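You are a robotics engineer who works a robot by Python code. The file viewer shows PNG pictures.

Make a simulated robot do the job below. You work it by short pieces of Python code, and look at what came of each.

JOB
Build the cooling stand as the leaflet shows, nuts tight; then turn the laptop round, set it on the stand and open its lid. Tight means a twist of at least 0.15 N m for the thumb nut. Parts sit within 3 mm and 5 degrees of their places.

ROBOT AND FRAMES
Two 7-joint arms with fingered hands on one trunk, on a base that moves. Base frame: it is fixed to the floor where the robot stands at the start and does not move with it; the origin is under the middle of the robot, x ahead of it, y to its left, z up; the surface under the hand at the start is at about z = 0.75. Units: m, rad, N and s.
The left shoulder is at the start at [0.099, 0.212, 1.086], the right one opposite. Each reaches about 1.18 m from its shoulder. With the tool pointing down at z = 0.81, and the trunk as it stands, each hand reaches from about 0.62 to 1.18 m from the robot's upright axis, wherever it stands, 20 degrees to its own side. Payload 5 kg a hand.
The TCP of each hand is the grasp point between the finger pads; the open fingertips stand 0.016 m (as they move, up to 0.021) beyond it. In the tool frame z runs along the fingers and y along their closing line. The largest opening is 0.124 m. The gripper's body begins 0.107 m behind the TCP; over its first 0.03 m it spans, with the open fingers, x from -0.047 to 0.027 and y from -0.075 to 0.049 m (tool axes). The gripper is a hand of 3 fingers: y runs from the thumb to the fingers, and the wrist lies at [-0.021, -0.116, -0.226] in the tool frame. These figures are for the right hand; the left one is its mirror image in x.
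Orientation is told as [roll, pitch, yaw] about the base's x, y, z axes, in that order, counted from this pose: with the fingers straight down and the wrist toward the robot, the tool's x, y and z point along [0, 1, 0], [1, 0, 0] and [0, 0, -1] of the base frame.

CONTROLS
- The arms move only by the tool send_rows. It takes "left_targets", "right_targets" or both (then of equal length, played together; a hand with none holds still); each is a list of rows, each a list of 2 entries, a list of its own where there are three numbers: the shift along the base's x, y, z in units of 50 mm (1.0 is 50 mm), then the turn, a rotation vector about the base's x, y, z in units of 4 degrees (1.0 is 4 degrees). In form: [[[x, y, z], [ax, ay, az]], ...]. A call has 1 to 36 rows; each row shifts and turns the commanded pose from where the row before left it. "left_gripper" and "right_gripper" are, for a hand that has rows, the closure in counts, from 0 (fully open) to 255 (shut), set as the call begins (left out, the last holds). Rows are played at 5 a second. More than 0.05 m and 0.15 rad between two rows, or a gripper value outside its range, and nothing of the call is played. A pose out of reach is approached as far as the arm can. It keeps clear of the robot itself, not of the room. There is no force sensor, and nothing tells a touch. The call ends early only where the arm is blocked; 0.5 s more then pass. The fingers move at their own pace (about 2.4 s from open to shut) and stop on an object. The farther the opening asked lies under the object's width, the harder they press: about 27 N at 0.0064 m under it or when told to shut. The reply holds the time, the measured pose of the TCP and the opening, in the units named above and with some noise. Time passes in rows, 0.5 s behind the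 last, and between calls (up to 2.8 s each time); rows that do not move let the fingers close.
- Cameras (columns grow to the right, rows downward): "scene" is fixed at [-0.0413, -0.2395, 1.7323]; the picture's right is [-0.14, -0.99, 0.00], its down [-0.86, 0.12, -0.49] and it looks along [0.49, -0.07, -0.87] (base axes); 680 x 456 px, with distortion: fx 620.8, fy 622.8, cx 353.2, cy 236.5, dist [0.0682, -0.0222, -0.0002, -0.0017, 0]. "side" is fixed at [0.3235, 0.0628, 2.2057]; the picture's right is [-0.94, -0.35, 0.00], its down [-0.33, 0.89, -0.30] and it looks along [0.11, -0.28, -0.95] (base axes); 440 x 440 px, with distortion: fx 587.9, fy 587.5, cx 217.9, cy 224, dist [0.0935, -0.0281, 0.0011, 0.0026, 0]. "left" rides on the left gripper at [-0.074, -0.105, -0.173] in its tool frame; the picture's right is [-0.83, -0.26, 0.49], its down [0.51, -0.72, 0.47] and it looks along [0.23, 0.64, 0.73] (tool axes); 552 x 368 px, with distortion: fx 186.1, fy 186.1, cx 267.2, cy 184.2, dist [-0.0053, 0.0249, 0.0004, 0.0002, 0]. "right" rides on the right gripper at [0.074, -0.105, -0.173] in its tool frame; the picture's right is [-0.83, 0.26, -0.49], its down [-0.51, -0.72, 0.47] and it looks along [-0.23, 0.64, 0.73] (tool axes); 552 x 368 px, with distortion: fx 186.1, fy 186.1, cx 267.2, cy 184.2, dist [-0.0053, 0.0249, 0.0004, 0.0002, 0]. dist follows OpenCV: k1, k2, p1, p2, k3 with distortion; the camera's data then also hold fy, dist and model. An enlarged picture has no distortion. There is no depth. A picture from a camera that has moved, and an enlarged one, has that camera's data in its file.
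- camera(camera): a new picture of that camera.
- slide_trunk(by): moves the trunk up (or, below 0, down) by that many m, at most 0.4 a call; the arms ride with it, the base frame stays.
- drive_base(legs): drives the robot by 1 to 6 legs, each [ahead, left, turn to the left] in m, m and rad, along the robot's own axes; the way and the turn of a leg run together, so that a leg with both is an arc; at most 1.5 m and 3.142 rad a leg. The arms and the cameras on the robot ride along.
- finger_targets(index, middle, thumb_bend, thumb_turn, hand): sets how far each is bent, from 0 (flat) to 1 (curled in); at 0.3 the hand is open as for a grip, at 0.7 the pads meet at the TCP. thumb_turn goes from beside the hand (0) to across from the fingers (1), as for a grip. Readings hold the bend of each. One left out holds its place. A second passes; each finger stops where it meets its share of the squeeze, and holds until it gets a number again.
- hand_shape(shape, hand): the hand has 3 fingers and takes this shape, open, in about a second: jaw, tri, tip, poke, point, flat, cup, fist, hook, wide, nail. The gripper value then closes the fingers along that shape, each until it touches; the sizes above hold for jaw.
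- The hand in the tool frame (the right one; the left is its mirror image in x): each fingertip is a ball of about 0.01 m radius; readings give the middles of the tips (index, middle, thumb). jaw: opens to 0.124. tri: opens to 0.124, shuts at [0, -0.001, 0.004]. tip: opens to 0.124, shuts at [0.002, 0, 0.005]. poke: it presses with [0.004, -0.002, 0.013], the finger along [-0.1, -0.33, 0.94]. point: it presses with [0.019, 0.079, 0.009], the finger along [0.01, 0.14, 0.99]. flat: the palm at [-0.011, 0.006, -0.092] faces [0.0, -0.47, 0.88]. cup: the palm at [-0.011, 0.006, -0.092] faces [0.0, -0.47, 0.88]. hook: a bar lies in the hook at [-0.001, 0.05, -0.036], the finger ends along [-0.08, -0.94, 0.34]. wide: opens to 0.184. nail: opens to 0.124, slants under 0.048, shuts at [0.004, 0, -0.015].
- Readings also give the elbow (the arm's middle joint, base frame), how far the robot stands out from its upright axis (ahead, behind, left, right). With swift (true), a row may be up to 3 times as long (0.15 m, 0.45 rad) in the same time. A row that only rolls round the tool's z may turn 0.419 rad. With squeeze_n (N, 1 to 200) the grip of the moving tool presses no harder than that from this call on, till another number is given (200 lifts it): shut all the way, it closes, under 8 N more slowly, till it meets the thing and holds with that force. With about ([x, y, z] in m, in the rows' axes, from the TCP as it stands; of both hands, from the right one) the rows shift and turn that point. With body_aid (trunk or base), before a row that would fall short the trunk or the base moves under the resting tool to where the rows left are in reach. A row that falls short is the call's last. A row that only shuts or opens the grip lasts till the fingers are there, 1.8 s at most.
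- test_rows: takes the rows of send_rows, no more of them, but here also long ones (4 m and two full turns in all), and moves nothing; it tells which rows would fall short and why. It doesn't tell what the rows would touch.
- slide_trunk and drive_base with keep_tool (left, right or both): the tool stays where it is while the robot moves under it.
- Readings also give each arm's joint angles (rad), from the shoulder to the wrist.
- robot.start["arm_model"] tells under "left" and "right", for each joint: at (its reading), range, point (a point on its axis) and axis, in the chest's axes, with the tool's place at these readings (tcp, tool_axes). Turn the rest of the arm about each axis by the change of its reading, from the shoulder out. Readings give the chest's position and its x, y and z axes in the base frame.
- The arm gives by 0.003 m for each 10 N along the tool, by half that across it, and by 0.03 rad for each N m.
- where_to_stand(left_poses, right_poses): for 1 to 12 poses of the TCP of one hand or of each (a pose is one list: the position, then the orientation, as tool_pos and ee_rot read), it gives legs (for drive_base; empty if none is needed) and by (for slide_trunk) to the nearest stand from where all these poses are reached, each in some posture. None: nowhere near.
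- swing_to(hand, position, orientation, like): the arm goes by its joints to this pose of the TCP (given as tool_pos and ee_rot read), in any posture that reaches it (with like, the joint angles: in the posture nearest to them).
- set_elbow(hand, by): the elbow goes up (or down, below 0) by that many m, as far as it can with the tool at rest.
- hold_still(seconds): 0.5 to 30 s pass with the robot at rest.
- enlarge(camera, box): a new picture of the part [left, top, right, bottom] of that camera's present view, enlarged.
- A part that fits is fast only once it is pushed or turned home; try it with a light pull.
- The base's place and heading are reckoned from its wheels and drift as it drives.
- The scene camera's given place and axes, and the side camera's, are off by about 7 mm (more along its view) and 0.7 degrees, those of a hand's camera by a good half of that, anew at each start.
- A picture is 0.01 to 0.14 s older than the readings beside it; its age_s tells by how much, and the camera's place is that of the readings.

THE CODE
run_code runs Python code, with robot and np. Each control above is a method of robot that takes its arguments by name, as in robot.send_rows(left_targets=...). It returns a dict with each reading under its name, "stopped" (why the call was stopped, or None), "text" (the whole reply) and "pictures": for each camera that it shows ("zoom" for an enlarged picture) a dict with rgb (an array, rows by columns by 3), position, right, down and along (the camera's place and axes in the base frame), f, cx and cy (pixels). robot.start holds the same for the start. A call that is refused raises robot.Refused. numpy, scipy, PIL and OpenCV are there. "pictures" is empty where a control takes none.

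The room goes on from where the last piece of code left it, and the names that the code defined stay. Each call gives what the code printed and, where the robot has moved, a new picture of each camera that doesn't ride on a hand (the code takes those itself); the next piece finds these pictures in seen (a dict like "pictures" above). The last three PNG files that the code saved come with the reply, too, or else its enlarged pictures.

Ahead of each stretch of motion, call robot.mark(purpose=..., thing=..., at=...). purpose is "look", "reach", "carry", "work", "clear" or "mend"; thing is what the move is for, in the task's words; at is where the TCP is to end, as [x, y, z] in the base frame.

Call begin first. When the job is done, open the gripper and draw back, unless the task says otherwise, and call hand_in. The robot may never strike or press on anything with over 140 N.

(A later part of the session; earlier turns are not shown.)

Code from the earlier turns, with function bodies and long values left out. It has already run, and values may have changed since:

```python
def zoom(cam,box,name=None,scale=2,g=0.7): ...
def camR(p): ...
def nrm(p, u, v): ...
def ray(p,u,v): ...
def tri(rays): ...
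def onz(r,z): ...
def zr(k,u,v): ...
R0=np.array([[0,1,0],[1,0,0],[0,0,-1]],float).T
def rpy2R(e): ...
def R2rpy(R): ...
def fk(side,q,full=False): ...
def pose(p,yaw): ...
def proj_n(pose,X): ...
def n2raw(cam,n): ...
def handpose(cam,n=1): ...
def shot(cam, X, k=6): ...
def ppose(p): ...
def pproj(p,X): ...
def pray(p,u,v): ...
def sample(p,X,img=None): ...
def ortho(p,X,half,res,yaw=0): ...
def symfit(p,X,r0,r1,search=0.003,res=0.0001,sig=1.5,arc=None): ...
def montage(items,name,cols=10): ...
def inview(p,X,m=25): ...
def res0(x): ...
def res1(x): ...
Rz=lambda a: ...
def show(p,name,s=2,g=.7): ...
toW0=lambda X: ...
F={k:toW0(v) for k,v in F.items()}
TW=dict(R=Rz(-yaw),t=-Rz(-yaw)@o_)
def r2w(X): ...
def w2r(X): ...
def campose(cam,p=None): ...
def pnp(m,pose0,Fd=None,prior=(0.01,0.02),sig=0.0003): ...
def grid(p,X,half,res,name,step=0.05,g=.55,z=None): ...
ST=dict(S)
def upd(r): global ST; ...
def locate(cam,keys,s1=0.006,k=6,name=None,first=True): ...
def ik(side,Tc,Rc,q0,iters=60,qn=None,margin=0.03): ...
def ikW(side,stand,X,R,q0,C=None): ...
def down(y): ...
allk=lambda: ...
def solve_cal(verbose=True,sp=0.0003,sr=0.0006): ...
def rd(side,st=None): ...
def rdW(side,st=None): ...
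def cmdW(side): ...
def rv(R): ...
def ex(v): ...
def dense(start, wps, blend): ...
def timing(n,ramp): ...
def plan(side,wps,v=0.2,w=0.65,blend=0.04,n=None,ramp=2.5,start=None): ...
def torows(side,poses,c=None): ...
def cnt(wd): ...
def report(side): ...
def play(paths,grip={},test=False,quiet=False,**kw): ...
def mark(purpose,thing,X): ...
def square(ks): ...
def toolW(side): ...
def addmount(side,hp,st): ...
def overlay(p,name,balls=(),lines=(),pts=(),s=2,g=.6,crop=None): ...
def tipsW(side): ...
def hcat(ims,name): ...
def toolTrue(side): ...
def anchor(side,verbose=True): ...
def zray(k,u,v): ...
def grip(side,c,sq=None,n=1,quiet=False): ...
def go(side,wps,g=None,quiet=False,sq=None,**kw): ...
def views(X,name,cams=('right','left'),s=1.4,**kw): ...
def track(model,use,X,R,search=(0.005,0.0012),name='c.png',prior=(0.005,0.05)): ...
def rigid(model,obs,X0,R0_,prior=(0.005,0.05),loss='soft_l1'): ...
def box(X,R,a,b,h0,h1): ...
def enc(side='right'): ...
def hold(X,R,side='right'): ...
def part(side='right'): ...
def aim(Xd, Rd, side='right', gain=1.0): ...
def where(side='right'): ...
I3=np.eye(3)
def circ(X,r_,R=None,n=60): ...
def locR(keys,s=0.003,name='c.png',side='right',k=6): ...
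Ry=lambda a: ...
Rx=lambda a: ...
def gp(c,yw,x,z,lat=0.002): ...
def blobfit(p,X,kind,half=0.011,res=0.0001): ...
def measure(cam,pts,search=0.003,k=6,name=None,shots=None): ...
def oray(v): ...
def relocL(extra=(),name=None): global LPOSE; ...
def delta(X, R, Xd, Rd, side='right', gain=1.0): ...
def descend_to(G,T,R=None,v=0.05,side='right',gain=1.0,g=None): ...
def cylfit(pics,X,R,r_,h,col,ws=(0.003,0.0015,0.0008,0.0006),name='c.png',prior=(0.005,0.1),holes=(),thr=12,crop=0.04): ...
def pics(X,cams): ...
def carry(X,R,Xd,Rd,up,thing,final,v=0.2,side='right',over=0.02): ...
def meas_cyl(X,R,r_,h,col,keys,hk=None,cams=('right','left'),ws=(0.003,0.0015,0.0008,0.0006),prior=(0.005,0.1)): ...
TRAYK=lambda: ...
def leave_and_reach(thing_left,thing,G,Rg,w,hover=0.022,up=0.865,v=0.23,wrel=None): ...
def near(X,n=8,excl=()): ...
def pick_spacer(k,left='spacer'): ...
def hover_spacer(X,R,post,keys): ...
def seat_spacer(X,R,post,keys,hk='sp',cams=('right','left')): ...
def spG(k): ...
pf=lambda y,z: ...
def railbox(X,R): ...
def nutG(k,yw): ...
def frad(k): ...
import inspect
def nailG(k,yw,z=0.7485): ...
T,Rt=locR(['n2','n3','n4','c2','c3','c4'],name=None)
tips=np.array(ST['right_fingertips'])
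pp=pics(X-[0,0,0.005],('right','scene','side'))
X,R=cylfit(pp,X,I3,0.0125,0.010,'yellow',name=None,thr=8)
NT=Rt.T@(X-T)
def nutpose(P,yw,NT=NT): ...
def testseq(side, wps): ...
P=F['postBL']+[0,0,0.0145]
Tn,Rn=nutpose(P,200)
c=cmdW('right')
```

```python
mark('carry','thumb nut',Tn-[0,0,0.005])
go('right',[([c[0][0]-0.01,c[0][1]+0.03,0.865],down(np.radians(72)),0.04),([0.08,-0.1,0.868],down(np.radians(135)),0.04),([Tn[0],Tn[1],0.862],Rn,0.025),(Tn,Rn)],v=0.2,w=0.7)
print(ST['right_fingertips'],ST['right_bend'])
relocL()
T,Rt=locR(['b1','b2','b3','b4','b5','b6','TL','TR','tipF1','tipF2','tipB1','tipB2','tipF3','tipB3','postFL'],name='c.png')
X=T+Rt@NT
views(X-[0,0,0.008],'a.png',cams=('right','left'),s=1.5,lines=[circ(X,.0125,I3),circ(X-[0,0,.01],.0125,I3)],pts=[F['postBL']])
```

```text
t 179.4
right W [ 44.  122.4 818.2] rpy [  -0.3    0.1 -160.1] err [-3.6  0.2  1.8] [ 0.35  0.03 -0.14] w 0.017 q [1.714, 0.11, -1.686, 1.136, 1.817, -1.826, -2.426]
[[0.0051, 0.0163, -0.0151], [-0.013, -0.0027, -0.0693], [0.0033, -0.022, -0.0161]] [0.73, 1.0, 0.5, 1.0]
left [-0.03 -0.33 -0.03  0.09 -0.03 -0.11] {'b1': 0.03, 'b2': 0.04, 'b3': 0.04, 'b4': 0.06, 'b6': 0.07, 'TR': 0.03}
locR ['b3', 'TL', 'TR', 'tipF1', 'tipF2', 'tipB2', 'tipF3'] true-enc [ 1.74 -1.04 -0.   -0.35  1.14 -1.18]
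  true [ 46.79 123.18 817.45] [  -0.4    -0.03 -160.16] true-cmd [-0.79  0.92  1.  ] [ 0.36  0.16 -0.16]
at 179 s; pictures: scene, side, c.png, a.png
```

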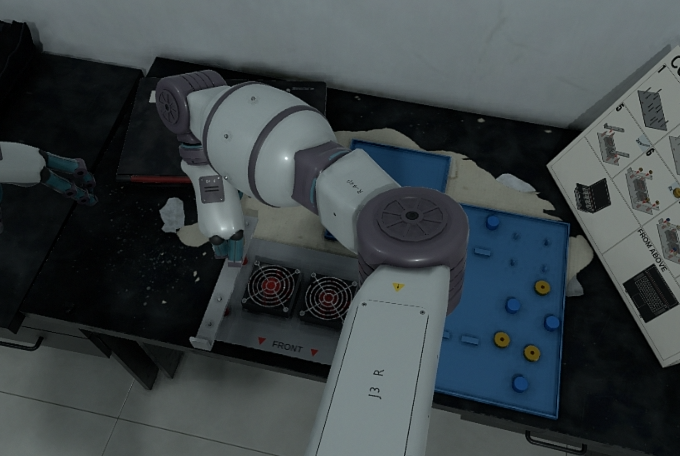

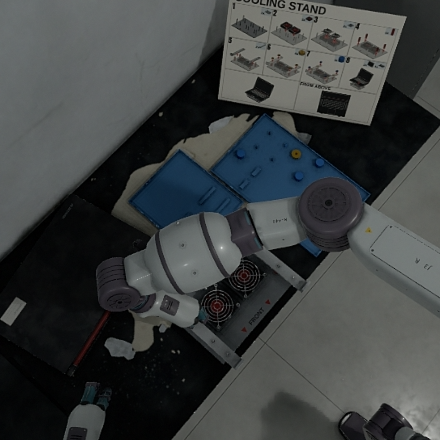

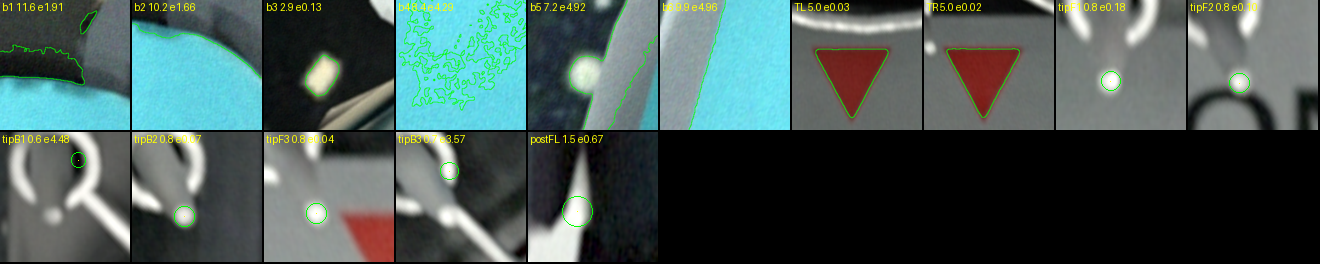

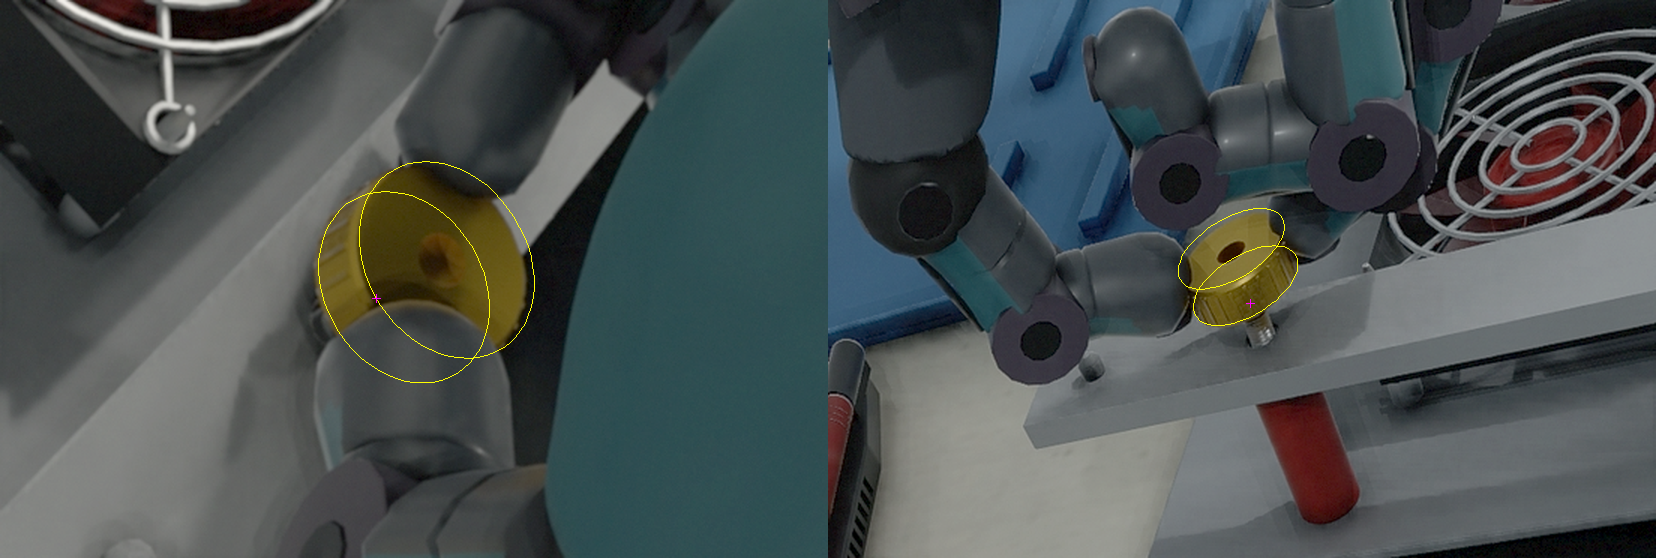

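```python
pp=pics(X-[0,0,0.005],('right','left'))
Xn,Rnut=cylfit(pp,X,I3,0.0127,0.010,'yellow',name=None,thr=8,prior=(0.005,0.2))
hs=[measure('right',{'n':Xn},0.001,shots=[pp[0]])['n']] if False else []
Xn,Rnut=cylfit(pp,Xn,Rnut,0.0127,0.010,'yellow',ws=(0.001,0.0006),name='c.png',thr=8,prior=(0.005,0.2),crop=0.025)
print('in tool',(Rt.T@(Xn-T)*1000).round(2),'axis in tool',(Rt.T@Rnut[:,2]).round(3))
```

```text
cyl top [ 49.67 120.44 830.89] bottom [ 49.24 120.31 820.9 ] tilt [-0.73  2.46] n [30, 49] med 0.06 dr -0.52 sd [0.09 0.07 0.04] [0.49 0.62]
cyl top [ 49.66 120.43 830.88] bottom [ 49.24 120.32 820.89] tilt [-0.65  2.4 ] n [28, 48] med 0.07 dr -0.52 sd [0.09 0.07 0.05] [0.48 0.61]
in tool [  3.47  -1.76 -13.46] axis in tool [-0.003 -0.043 -0.999]
at 179 s; pictures: c.png
```

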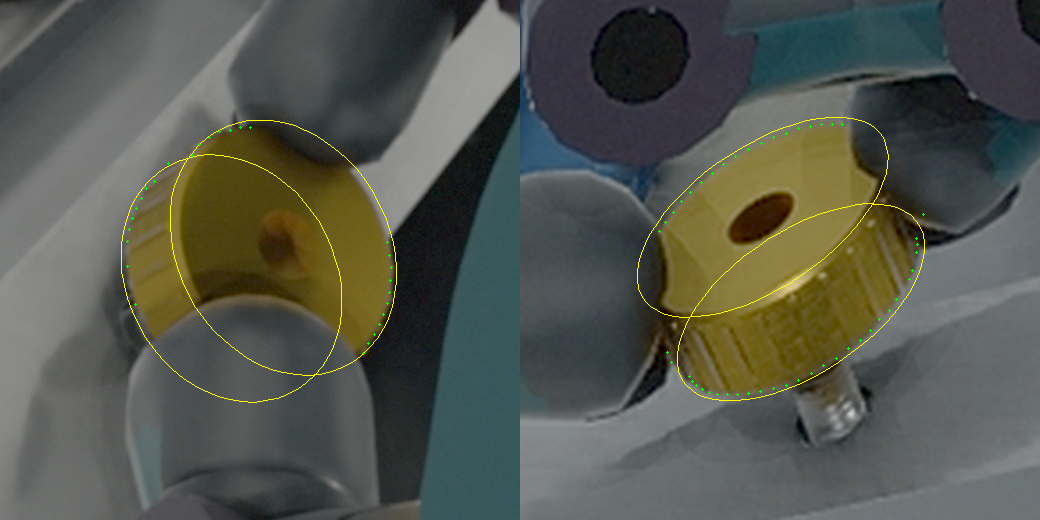

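```python
pl=shot('left',X-[0,0,0.008],6)
def onplane(p,u,v,X0,n):
    o,d=pray(p,u,v);return o+d*((X0-o)@n)/(d@n)
for lat in (-0.008,-0.011,-0.013):
    K=onplane(pl,(1040-828)/1.5,342/1.5,T+Rt@np.array([0.0033+lat,0,0]),Rt[:,0])
    K2=onplane(pl,(1040-828)/1.5,385/1.5,T+Rt@np.array([0.0033+lat,0,0]),Rt[:,0])
    print(lat,(K*1000).round(1),(Rt.T@(K-T)*1000).round(1),np.linalg.norm(K2-K)*1000)
peg=onplane(pl,(1089-828)/1.5,361/1.5,np.array([0,0.12,0]),np.array([0,1,0.]));print('peg top',peg*1000)
print(ppose(pl)[0])
tips=np.array(ST['right_fingertips']);print([(T+Rt@t)*1000 for t in tips])
```

```text
-0.008 [ 89.6 143.5 836.2] [ -4.7 -47.2 -18.7] 11.113913279593326
-0.011 [ 87.9 146.1 838. ] [ -7.7 -46.5 -20.5] 11.023297872427761
-0.013 [ 86.8 147.8 839.2] [ -9.7 -46.  -21.7] 10.962887600983926
peg top [ 94.9549 120.     811.1569]
[-0.1171  0.4585  1.0564]
[array([ 33.2313, 112.755 , 832.5184]), array([ 45.1161, 135.8863, 886.8318]), array([ 68.6502, 127.4398, 833.5099])]
at 179 s; pictures: 1179_zoom.png
```

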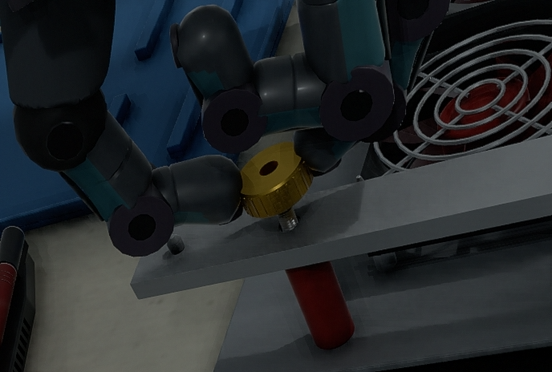

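```python
src=inspect.getsource(cylfit)
src=src.replace("def cylfit(","def nutfit(").replace("L=np.vstack([np.c_[r_*np.cos(t),r_*np.sin(t),np.full(60,z)] for z in(0,-h)])","L=np.vstack([np.c_[q*np.cos(t),q*np.sin(t),np.full(60,z)] for q,z in PROF])")
exec(src)
hs=[measure(c_,{'n':Xn},0.001,shots=[p_],name=None)['n'] for c_,p_ in zip(('right','left'),pp)]
print(tri([oray(h) for h in hs]),[h['r'] for h in hs])
for ch,rr in ((0.0006,0.0125),(0.001,0.0125),(0.001,0.0128),(0.0015,0.0128)):
    PROF=[(rr-ch,0),(rr,-ch),(rr,-0.01+ch),(rr-ch,-0.01)]
    Xq,Rq=nutfit(pp,Xn,Rnut,rr,0.010,'yellow',ws=(0.001,0.0006),name=None,thr=8,prior=(0.005,0.2),crop=0.025,holes=hs)
ims=[]
for p_ in pp:
    L=[[Xq+0.0125*np.array([np.cos(a),np.sin(a),0]),Xq+0.0125*np.array([np.cos(a),np.sin(a),0])-[0,0,0.01]] for a in np.radians(np.arange(0,360,30))]
    ims.append(overlay(p_,None,lines=L,s=4 if p_['cam']=='right' else 7,crop=(Xq-[0,0,0.005],400),g=.5))
hcat(ims,'a.png')
```

```text
(array([0.0497, 0.1209, 0.8308]), [np.float64(0.00023205713707835936), np.float64(0.000232057137078414)]) [np.float64(0.0034000000000000002), np.float64(0.0033)]
cyl top [ 49.67 120.56 830.86] bottom [ 49.24 120.32 820.87] tilt [-1.42  2.47] n [43, 52] med 0.06 dr -0.11 sd [0.07 0.06 0.04] [0.44 0.48]
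cyl top [ 49.68 120.62 830.86] bottom [ 49.2  120.29 820.88] tilt [-1.86  2.74] n [44, 51] med 0.06 dr 0.08 sd [0.07 0.05 0.04] [0.43 0.49]
cyl top [ 49.64 120.65 830.88] bottom [ 49.21 120.28 820.9 ] tilt [-2.1   2.44] n [41, 54] med 0.07 dr -0.15 sd [0.06 0.05 0.04] [0.41 0.45]
cyl top [ 49.65 120.76 830.88] bottom [ 49.14 120.27 820.91] tilt [-2.81  2.89] n [41, 53] med 0.08 dr 0.09 sd [0.07 0.06 0.04] [0.49 0.54]
at 179 s; pictures: a.png
```

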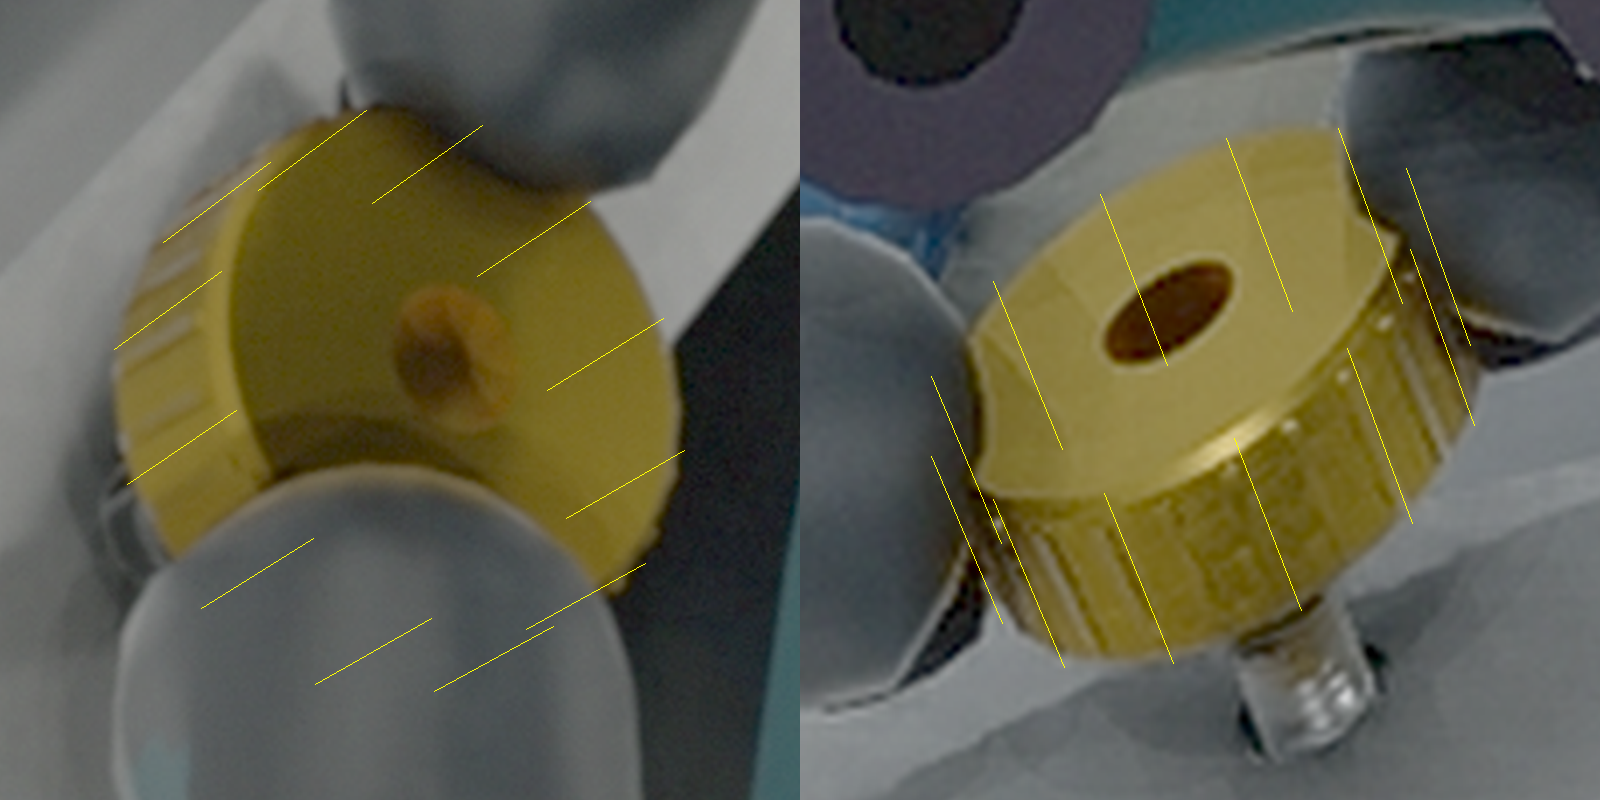

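```python
NUTPROF=[(0.0117,0),(0.0125,-0.0008),(0.0125,-0.0092),(0.0117,-0.01)]
PLK=['b1','b2','b3','b4','b5','b6','TL','TR','tipF1','tipF2','tipF3','tipF4','tipB1','tipB2','tipB3','tipB4']
def meas_nut(X,R,keys,cams=('right','left'),ws=(0.003,0.0015,0.0008),prior=(0.005,0.1),name='c.png',loc=True):
    global PROF,T,Rt
    PROF=NUTPROF
    if loc:
        relocL();T,Rt=locR(keys,name=None)
    pp=pics(X-[0,0,0.005],cams)
    X,R=nutfit(pp,X,R,0.0125,0.010,'yellow',ws=ws,name=None,thr=8,prior=prior)
    hs=[]
    for c_,p_ in zip(cams,pp):
        m=measure(c_,{'n':X},0.0008,shots=[p_])
        if 'n' in m and np.linalg.norm(m['n']['W']-X)<0.0008: hs.append(m['n'])
    X,R=nutfit(pp,X,R,0.0125,0.010,'yellow',ws=(0.001,0.0006),name=name,thr=8,prior=prior,crop=0.025,holes=hs)
    print('holes',len(hs),'in tool',(Rt.T@(X-T)*1000).round(2))
    return X,R
PROF=NUTPROF
Xq,Rq=nutfit(pp,Xn,Rnut,0.0125,0.010,'yellow',ws=(0.001,0.0006),name=None,thr=8,prior=(0.005,0.2),holes=hs)
Xd=F['postBL']+[0,0,0.0115]
Tn,Rn=delta(Xq-0.01*Rq[:,2],Rq,Xd-[0,0,0.01],I3,gain=0.9)
mark('carry','thumb nut',Tn)
go('right',[(Tn,Rn)],v=0.03,w=0.15)
KB=['b3','TL','TR','tipF1','tipF2','tipB2','tipF3']
Xq,Rq=meas_nut(Xd,I3,KB)
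```

```text
cyl top [ 49.68 120.6  830.87] bottom [ 49.22 120.32 820.88] tilt [-1.57  2.64] n [44, 51] med 0.05 dr -0.01 sd [0.07 0.05 0.04] [0.41 0.47]
t 180.2
right W [ 45.9 123.5 814.3] rpy [  -0.9    3.1 -159.8] err [-2.5  1.4  1. ] [ 0.3  -0.01  0.17] w 0.017 q [1.712, 0.136, -1.684, 1.189, 1.784, -1.778, -2.417]
left [-0.1   0.2  -0.13 -0.05  0.24  0.18] {'b1': 0.02, 'b2': 0.02, 'b3': 0.07, 'b4': 0.06, 'b6': 0.1, 'TR': 0.03}
locR ['TL', 'TR', 'tipF1', 'tipF2', 'tipB2', 'tipF3'] true-enc [ 2.02 -0.78 -0.4   0.51 -0.74 -1.35]
  true [ 48.48 122.67 813.75] [  -0.92    3.11 -159.81] true-cmd [-0.    0.56  0.4 ] [0.35 0.03 0.21]
cyl top [ 50.61 119.74 826.93] bottom [ 50.58 119.75 816.93] tilt [0.08 0.15] n [44, 51] med 0.06 dr 0.04 sd [0.07 0.06 0.04] [0.44 0.5 ]
cyl top [ 50.59 119.74 826.92] bottom [ 50.56 119.74 816.92] tilt [-0.03  0.13] n [41, 51] med 0.06 dr 0.03 sd [0.05 0.06 0.04] [0.41 0.45]
holes 2 in tool [  3.26  -1.68 -13.15]
at 180 s; pictures: scene, side, c.png
```

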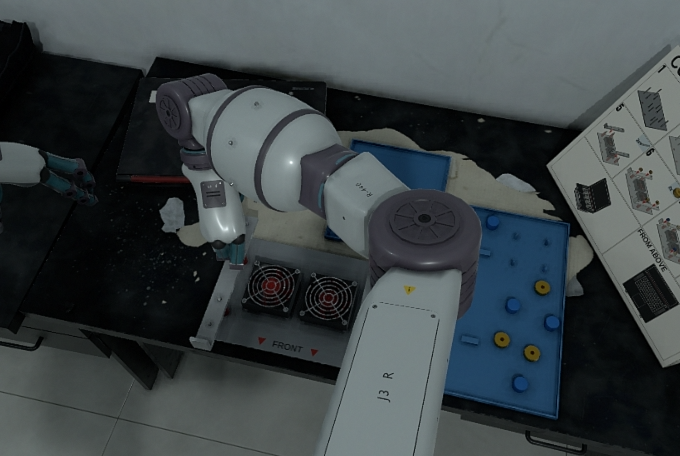

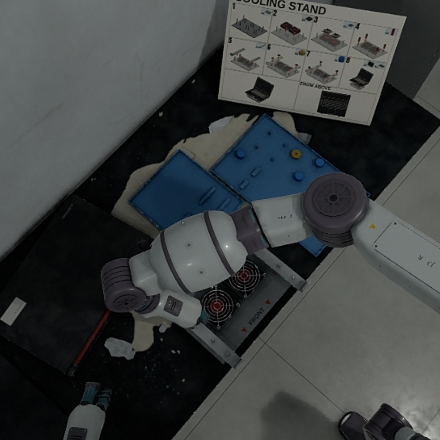

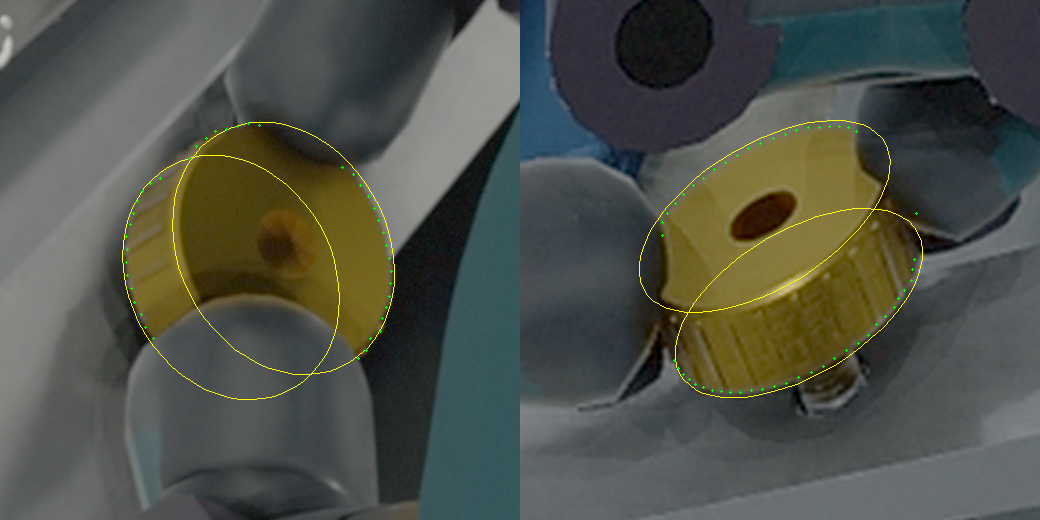

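```python
c=cmdW('right');d=np.r_[(F['postBL']-Xq)[:2]*0.75,-0.004]
mark('carry','thumb nut',c[0]+d)
go('right',[(c[0]+d*[1,1,0.1],c[1],0.0005),(c[0]+d,c[1])],v=0.015)
print(ST['right_fingertips'],ST['right_bend'])
Xq,Rq=meas_nut(Xq+d,I3,KB)
```

```text
t 180.9
right W [ 46.2 123.4 810. ] rpy [  -0.8    3.  -159.7] err [-1.9  1.1  0.7] [0.21 0.08 0.28] w 0.017 q [1.709, 0.134, -1.684, 1.183, 1.782, -1.777, -2.421]
[[0.0051, 0.0163, -0.0151], [-0.013, -0.0027, -0.0693], [0.0033, -0.022, -0.0161]] [0.73, 1.0, 0.5, 1.0]
left [ 0.13  0.11 -0.07  0.05  0.01 -0.04] {'b1': 0.02, 'b2': 0.03, 'b3': 0.07, 'b4': 0.06, 'b6': 0.09, 'TR': 0.01}
locR ['TL', 'TR', 'tipF1', 'tipF2', 'tipB2', 'tipF3'] true-enc [ 2.07 -1.77  0.57  1.75  0.87  0.81]
  true [ 48.38 123.04 810.23] [  -0.89    3.06 -159.82] true-cmd [0.34 0.74 0.88] [0.31 0.07 0.19]
cyl top [ 50.58 120.07 823.5 ] bottom [ 50.52 120.09 813.5 ] tilt [0.11 0.38] n [43, 51] med 0.05 dr 0.04 sd [0.07 0.06 0.04] [0.44 0.49]
cyl top [ 50.55 120.07 823.49] bottom [ 50.51 120.1  813.49] tilt [0.18 0.21] n [41, 52] med 0.04 dr 0.04 sd [0.06 0.06 0.04] [0.4  0.46]
holes 2 in tool [  3.34  -1.72 -13.24]
at 181 s; pictures: scene, side, c.png
```

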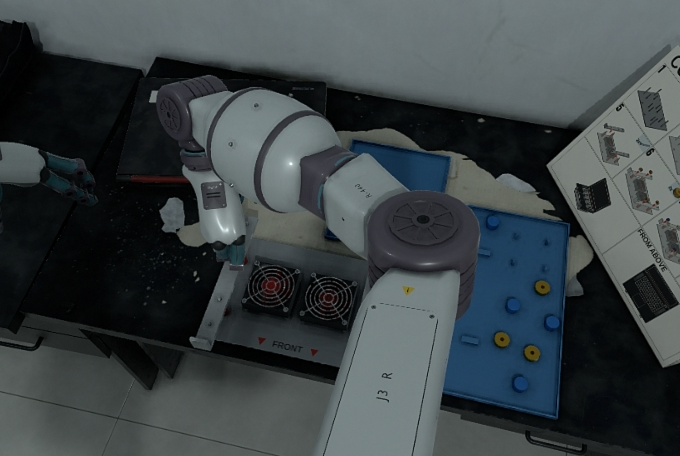

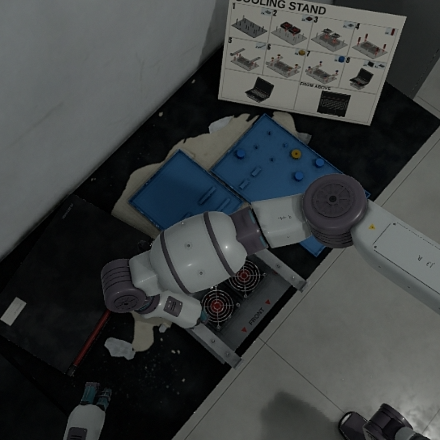

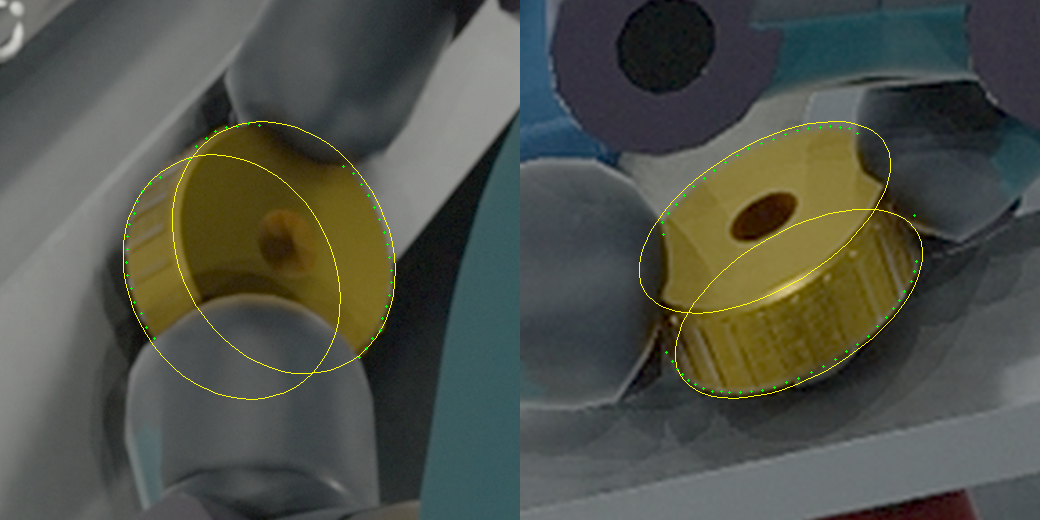

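```python
c=cmdW('right');d=np.r_[(F['postBL']-Xq)[:2]*0.6,-0.003]
mark('carry','thumb nut',c[0]+d)
go('right',[(c[0]+d,c[1])],v=0.015)
print(ST['right_fingertips'],ST['right_bend'])
Xq,Rq=meas_nut(Xq+d,I3,KB)
```

```text
t 181.6
right W [ 46.2 123.4 808.5] rpy [  -0.9    3.2 -159.8] err [-1.5  1.2  2.2] [ 0.32 -0.07  0.17] w 0.0175 q [1.716, 0.133, -1.7, 1.182, 1.792, -1.765, -2.423]
[[0.0049, 0.0165, -0.0138], [-0.013, -0.0027, -0.0693], [0.0036, -0.0216, -0.0164]] [0.73, 1.0, 0.5, 1.0]
left [-0.09 -0.12  0.17 -0.17  0.01 -0.07] {'b1': 0.04, 'b2': 0.03, 'b3': 0.04, 'b4': 0.04, 'b6': 0.12, 'TR': 0.01}
locR ['TL', 'TR', 'tipF1', 'tipF2', 'tipB2', 'tipF3'] true-enc [ 0.95 -0.58 -0.23  0.99  1.   -0.87]
  true [ 48.15 123.03 808.36] [  -0.89    3.12 -159.82] true-cmd [0.43 0.76 2.  ] [0.33 0.01 0.2 ]
cyl top [ 50.25 120.3  821.51] bottom [ 50.15 120.32 811.51] tilt [0.1  0.57] n [41, 49] med 0.05 dr 0.05 sd [0.07 0.07 0.04] [0.45 0.5 ]
cyl top [ 50.2  120.27 821.48] bottom [ 50.1  120.29 811.48] tilt [0.13 0.55] n [40, 49] med 0.04 dr 0.05 sd [0.07 0.06 0.04] [0.41 0.48]
holes 1 in tool [  3.09  -1.69 -13.1 ]
at 182 s; pictures: scene, side, c.png
```

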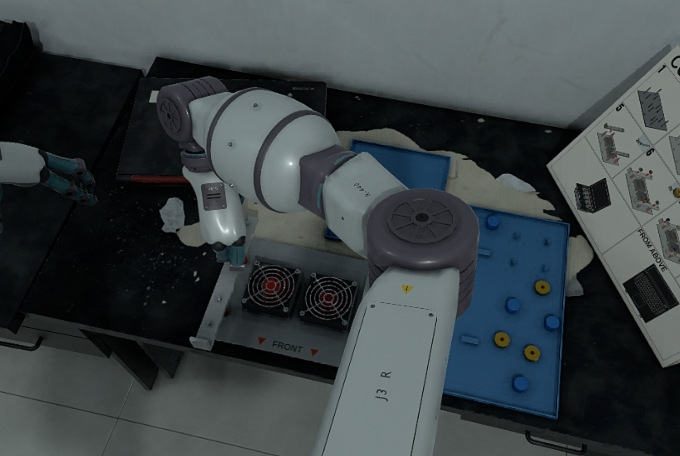

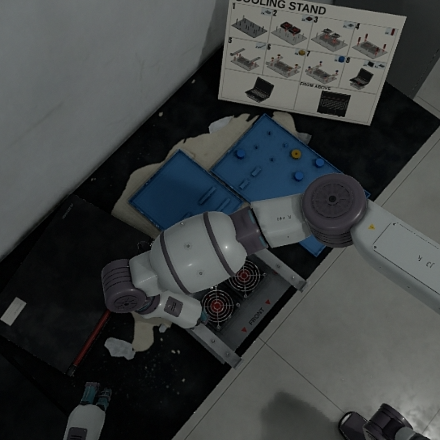

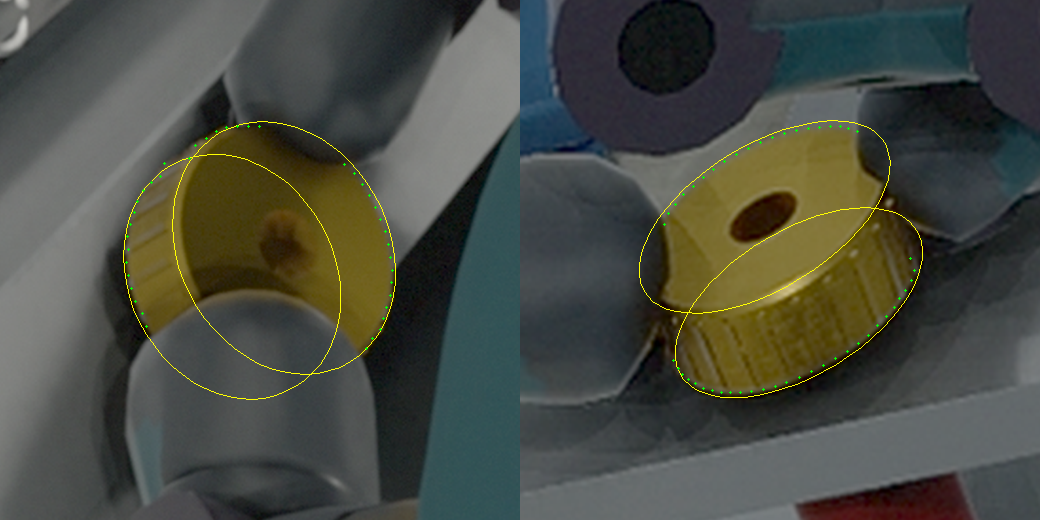

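```python
def turn(P,ang,dz=0.0,off=None,w=0.7,side='right',sq=None,g=None,quiet=False,swift=False,ramp=2.0,shift=(0,0,0)):
    # turn the hand about the vertical through P (true coordinates); off = true - commanded
    c=cmdW(side);off=np.zeros(3) if off is None else np.array(off)
    Pc=np.array(P)-off;a=np.radians(ang);n=1
    while timing(n,ramp)[1]<abs(a)/(w*.2): n+=1
    ts=timing(n,ramp)[0]
    poses=[(Pc+Rz(a*t)@(c[0]-Pc)+(np.array([0,0,dz])+np.array(shift))*t,Rz(a*t)@c[1]) for t in ts]
    kw={}
    if sq is not None: kw['squeeze_n']=sq
    if swift: kw['swift']=True
    return play({side:poses},grip={} if g is None else {side:g},quiet=quiet,**kw)
off=T-cmdW('right')[0]
mark('work','thumb nut',cmdW('right')[0])
turn(F['postBL'],-90,dz=-0.0005,off=off*[1,1,0])
print(ST['right_fingertips'],ST['right_bend'])
Xq,Rq=meas_nut(np.array([0.05,0.12,Xq[2]-0.0005]),I3,PLK)
```

```text
t 184.6
right W [ 50.8 122.3 809.6] rpy [ -0.9   3.2 110.2] err [-1.8  1.2  3.8] [-0.02 -0.35  0.21] w 0.0178 q [1.632, 0.447, -1.58, 1.491, 1.773, -1.026, -1.04]
[[0.0049, 0.0165, -0.0138], [-0.013, -0.0027, -0.0693], [0.0027, -0.0206, -0.016]] [0.73, 1.0, 0.5, 1.0]
left [ 0.    0.09  0.14 -0.07 -0.03 -0.08] {'b1': 0.03, 'b2': 0.03, 'b3': 0.04, 'b4': 0.05, 'b6': 0.12, 'TR': 0.01}
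locR ['b1', 'b2', 'b4', 'b5', 'b6', 'TL', 'tipF1', 'tipF2', 'tipF3', 'tipB2', 'tipB3'] true-enc [-0.58 -1.15 -0.34  0.86  0.75 -2.23]
  true [ 52.15 121.57 807.97] [ -0.99   3.14 110.11] true-cmd [-0.43  0.46  2.12] [ 0.02 -0.43  0.13]
cyl top [ 49.99 119.99 821.43] bottom [ 50.08 120.02 811.43] tilt [ 0.15 -0.5 ] n [41, 13] med 0.05 dr 0.02 sd [0.14 0.2  0.2 ] [1.38 1.31]
cyl top [ 50.03 119.93 821.41] bottom [ 49.99 120.09 811.41] tilt [0.93 0.23] n [41, 13] med 0.04 dr 0.02 sd [0.09 0.16 0.19] [1.12 0.94]
holes 1 in tool [  2.32  -1.55 -13.41]
at 185 s; pictures: scene, side, c.png
```

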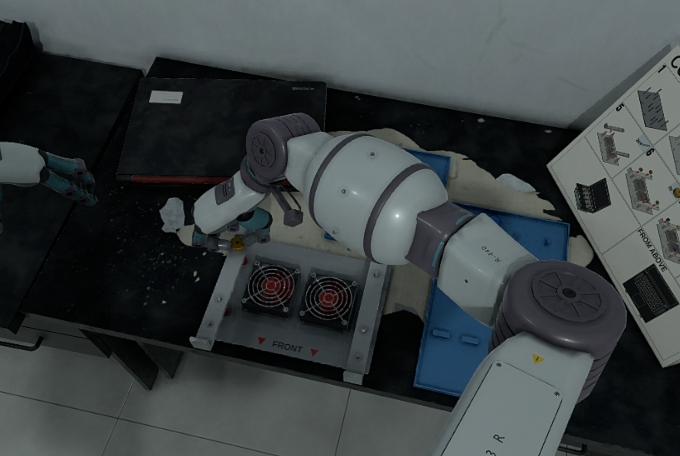

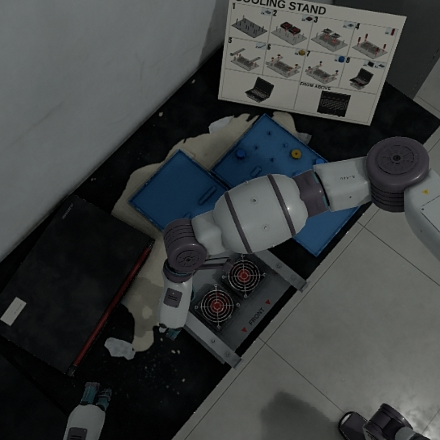

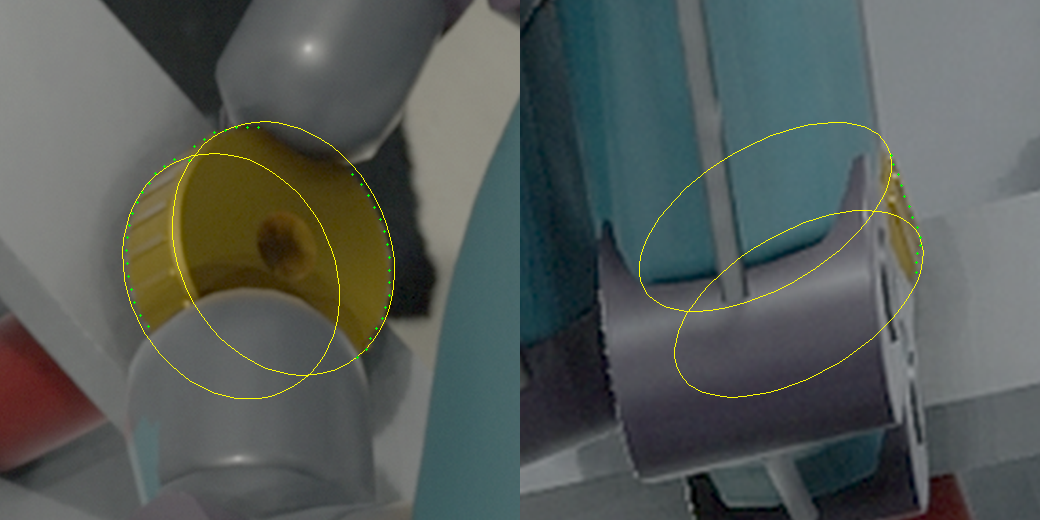

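```python
off=T-cmdW('right')[0]
mark('work','thumb nut',cmdW('right')[0])
turn(F['postBL'],-110,dz=-0.0003,off=off*[1,1,0])
print(ST['right_fingertips'],ST['right_bend'])
Xq,Rq=meas_nut(np.array([0.05,0.12,Xq[2]-0.0005]),I3,PLK)
```

```text
t 188.0
right W [ 49.4 115.5 809. ] rpy [-0.4  3.   0.4] err [-1.7 -1.5  3.5] [ 0.15 -0.03  0.35] w 0.0181 q [1.463, 0.445, -1.496, 1.852, 0.504, -1.459, 1.422]
[[0.0059, 0.0174, -0.0148], [-0.013, -0.0027, -0.0693], [0.004, -0.0214, -0.0172]] [0.73, 1.0, 0.5, 1.0]
left [-0.01 -0.23 -0.11  0.25 -0.06 -0.06] {'b1': 0.04, 'b2': 0.04, 'b3': 0.04, 'b4': 0.07, 'b6': 0.09, 'TR': 0.04}
locR ['b1', 'b2', 'b3', 'b4', 'b5', 'b6', 'tipF2', 'tipF3', 'tipB2', 'tipB3', 'tipB4'] true-enc [ 1.36  0.52  0.83 -1.6   0.15  2.45]
  true [ 50.99 117.19 807.42] [-0.49  3.09  0.4 ] true-cmd [-0.17  0.2   1.87] [0.08 0.07 0.4 ]
cyl top [ 50.31 120.01 820.82] bottom [ 50.14 120.02 810.82] tilt [0.07 1.  ] n [44, 48] med 0.05 dr 0.06 sd [0.09 0.1  0.08] [0.55 0.64]
cyl top [ 50.27 120.05 820.82] bottom [ 50.18 120.04 810.82] tilt [-0.06  0.48] n [42, 47] med 0.05 dr 0.05 sd [0.08 0.1  0.08] [0.5  0.62]
holes 2 in tool [  2.75  -1.43 -13.37]
at 188 s; pictures: scene, side, c.png
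```

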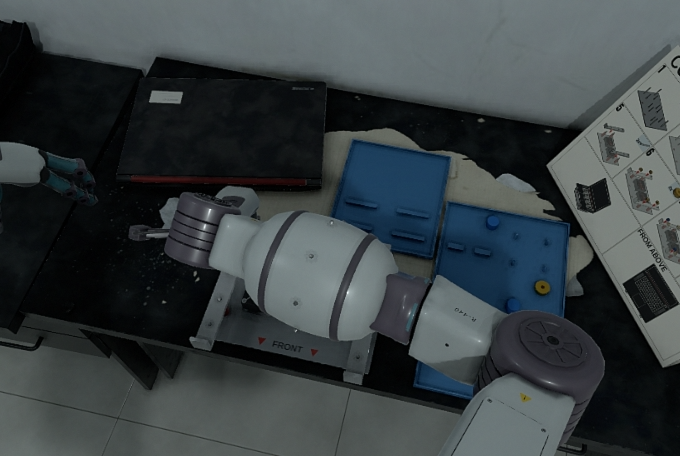

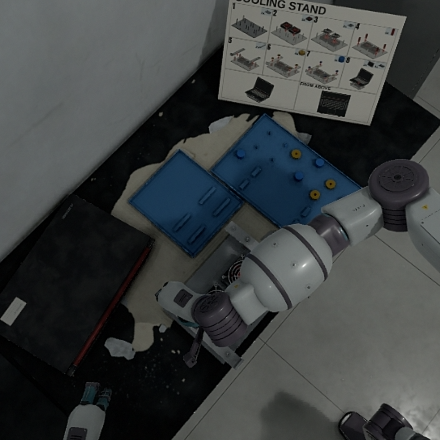

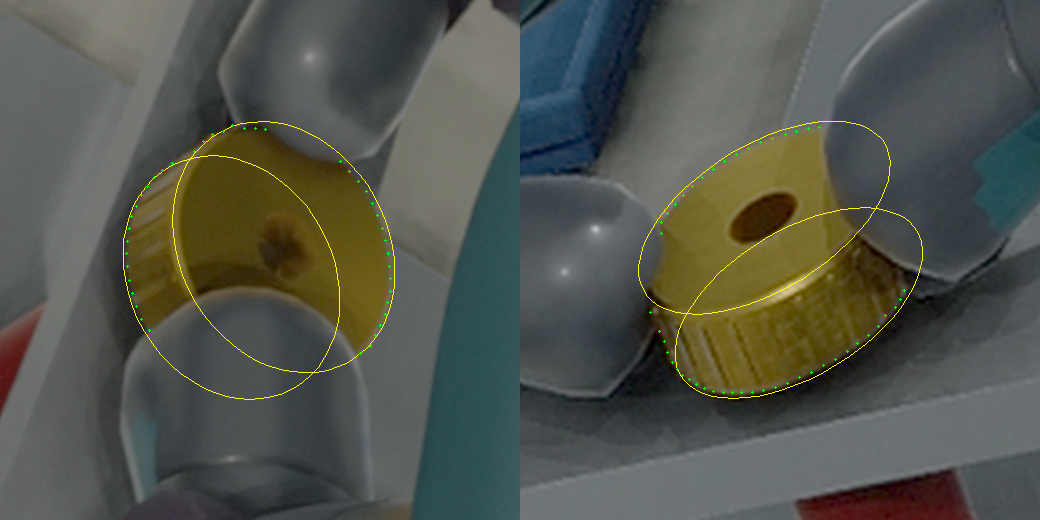

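```python
PT=np.array([0.019,0.079,0.009])   # point of the stretched index in the tool
def pointpose(P,yw,tilt=6):
    Rn=Rz(np.radians(yw))@Ry(np.radians(-tilt))@R0
    return np.array(P)-Rn@PT,Rn
Tp,Rp=pointpose([0.05,0.12-0.0095,0.821+0.018],10)
print(Tp,(Rp@np.array([0.01,0.14,0.99])).round(2))
c=cmdW('right')
mark('clear','thumb nut',c[0]+[0,0,0.03])
grip('right',cnt(0.036),quiet=True)
mark('reach','thumb nut',Tp-[0,0,0.018])
go('right',[(c[0]+[0,0,0.038],c[1],0.015),(Tp+[0,0,0.004],Rp)],v=0.15)
r=upd(robot.hand_shape(shape='point',hand='right'));print(r['text'])
Xq,Rq=meas_nut(Xq,I3,PLK,cams=('left','scene'))
tips=np.array(ST['right_fingertips'])
views(Xq,'a.png',cams=('right','left'),k=3,s=1.5,balls=[(T+Rt@t,0.01) for t in tips])
```

```text
[-0.025   0.078   0.8397] [ 0.24  0.05 -0.97]
t 191.3
right W [-26.3  78.  845.5] rpy [-0.2 -6.2 10.1] err [-1.3  0.   1.8] [-0.18 -0.21  0.08] w 0.036 q [1.454, 0.62, -1.567, 2.173, 0.312, -1.438, 1.431]
time_s: 192.9
left_tool_pos: [0.552, 0.1852, 0.8853]
left_ee_rot: [0.0, 0.002, -1.255]
left_grip_width: 0.1238
left_shape: jaw
left_bend: [0.3, 0.3, 0.3, 0.97]
left_fingertips: [[-0.0089, 0.0715, 0.0035], [0.0158, 0.072, 0.0042], [-0.0003, -0.0725, 0.002]]
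left_joint angles: [1.283, 1.333, -1.157, 1.906, 1.627, -0.785, -0.48]
left_elbow: [0.2496, 0.6235, 1.2046]
right_tool_pos: [0.4029, -0.1219, 0.8476]
right_ee_rot: [-0.003, -0.106, -0.179]
right_grip_width: 0.0001
right_shape: point
right_bend: [0.26, 0.97, 0.99, 0.61]
right_fingertips: [[0.0186, 0.0806, -0.0024], [-0.0138, -0.0101, -0.0641], [0.025, 0.0398, -0.0324]]
right_joint angles: [1.454, 0.62, -1.566, 2.175, 0.314, -1.44, 1.429]
right_elbow: [0.0761, -0.5178, 1.0824]
trunk travel left (down, up): [-0.474, 0.09]
robot x, y, heading: [-0.1576, 0.0604, -0.354]
stands out: [0.7, 0.26, 0.753, 0.534]
chest position: [-0.116, 0.0432, 1.2919]
chest axes: [[0.863, -0.3204, -0.3906], [0.3481, 0.9375, 0.0], [0.3661, -0.136, 0.9206]]
left [ 0.02  0.16 -0.02  0.1   0.    0.01] {'b1': 0.02, 'b2': 0.03, 'b3': 0.05, 'b4': 0.06, 'b6': 0.09, 'TR': 0.01}
locR ['b1', 'b2', 'b3', 'b4', 'b5', 'b6', 'TL', 'TR', 'tipF1', 'tipF2', 'tipF3', 'tipF4', 'tipB2', 'tipB3', 'tipB4'] true-enc [-0.3   0.4   0.04  1.04 -0.72  0.51]
  true [-25.88  78.76 844.86] [-0.28 -6.07 10.05] true-cmd [-0.88  0.78  1.17] [-0.26 -0.12  0.02]
cyl top [ 50.4  119.79 820.67] bottom [ 50.35 119.72 810.67] tilt [-0.45  0.27] n [78, 0] med 0.08 dr -0.00 sd [1.1  2.22 1.59] [0.57 0.55]
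cyl top [ 50.56 119.37 820.37] bottom [ 50.56 119.27 810.37] tilt [-0.57  0.02] n [78, 0] med 0.08 dr -0.00 sd [1.02 2.08 1.46] [0.5  0.48]
holes 1 in tool [26.8  79.31 32.94]
at 193 s; pictures: scene, side, c.png, a.png
```

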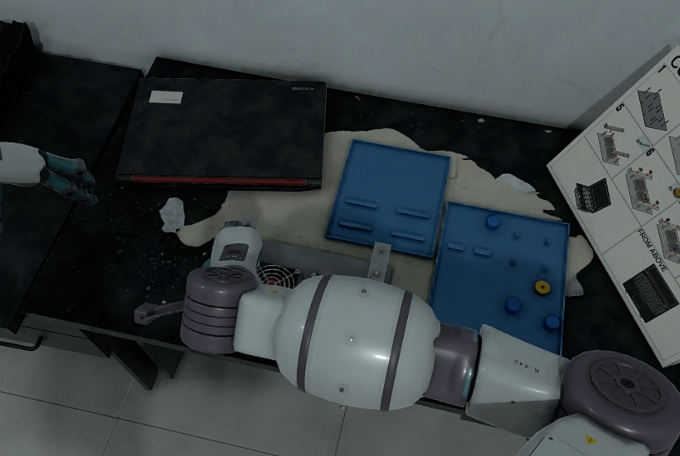

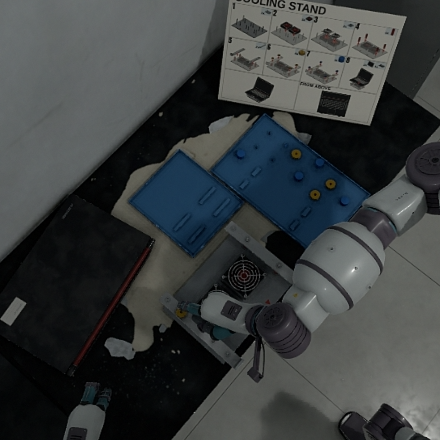

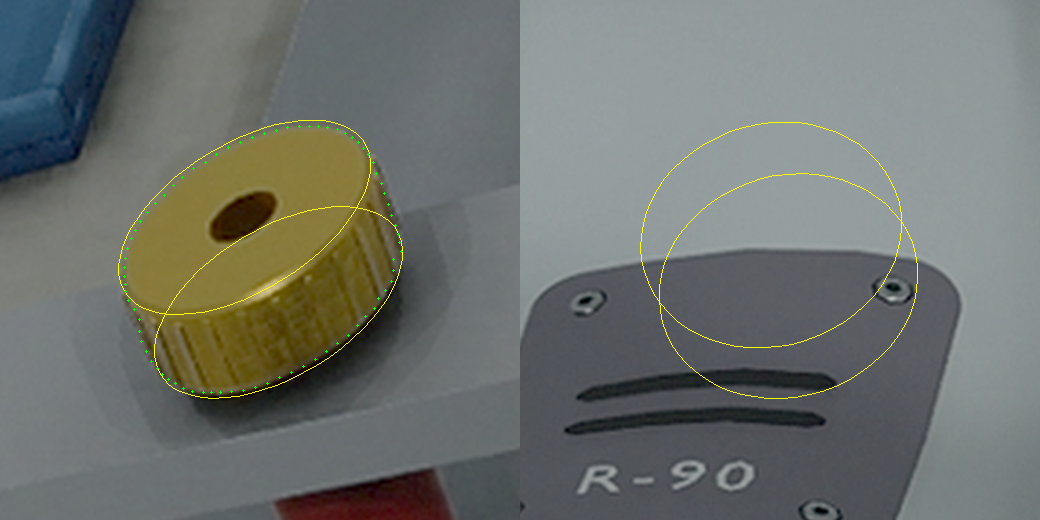

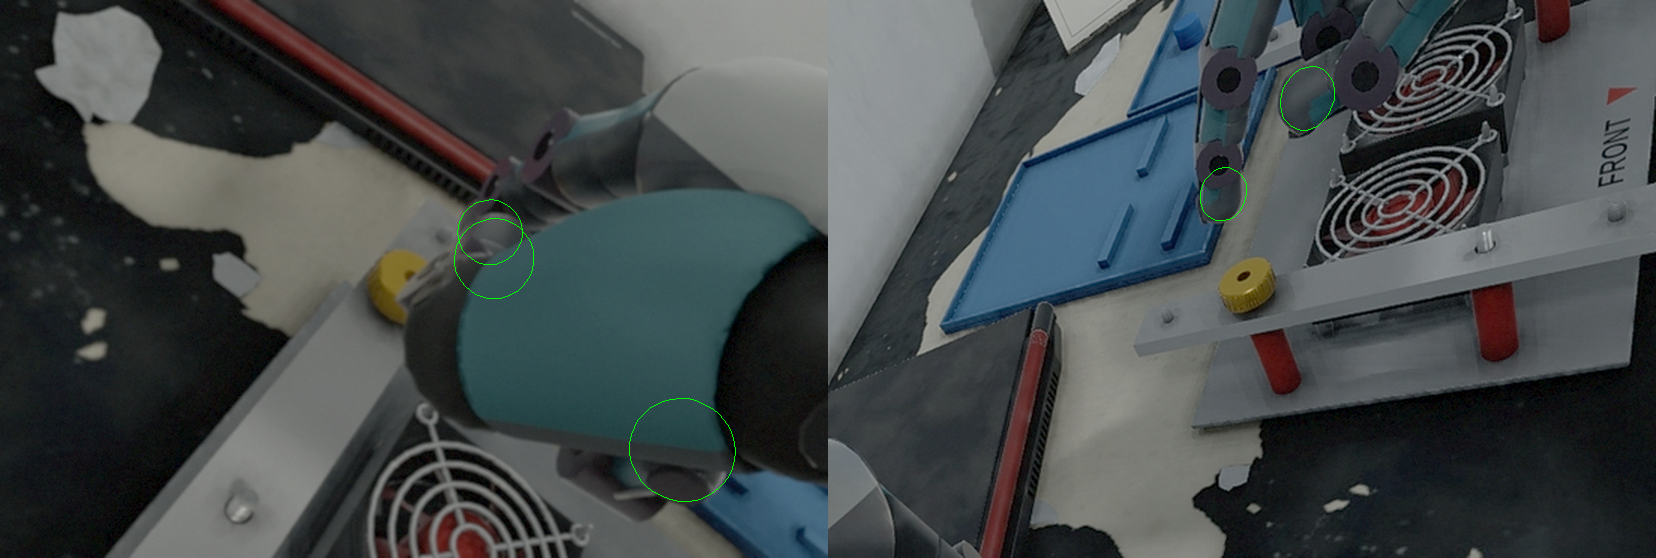

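```python
def nutz(post,z0,cam='left',name=None):
    global PROF
    PROF=NUTPROF
    X=np.r_[F[post][:2],z0];pp=pics(X-[0,0,0.005],(cam,))
    s=inspect.getsource(cylfit)
    Xa,_=nutfitz(pp,X,I3,0.0125,0.010,'yellow',ws=(0.003,0.0015,0.0008,0.0006),name=name,thr=8,prior=(np.array([0.00003,0.00003,0.01]),0.001),crop=0.025)
    return Xa[2]
nutfitz=nutfit
z1=nutz('postBL',0.8208)
B=T+Rt@tips[0]
p=shot('left',B-[0,0,0.005],6)
L=[[B+[0,0,-0.01]+0.02*Rt[:,1]*[1,1,0],B+[0,0,-0.01]-0.02*Rt[:,1]*[1,1,0]]]
overlay(p,'a.png',balls=[(B,0.01)],lines=L,s=8,crop=(B,450),pts=[T+Rt@PT])
print(B*1000,(T+Rt@PT)*1000)
```

```text
cyl top [ 50.22 120.01 820.86] bottom [ 50.22 120.01 810.86] tilt [-0. -0.] n [78] med 0.07 dr 0.01 sd [0.05 0.03 0.05] [0.06 0.06]
[ 49.5456 111.0355 855.6821] [ 49.1064 111.3071 844.175 ]
at 193 s; pictures: a.png
```

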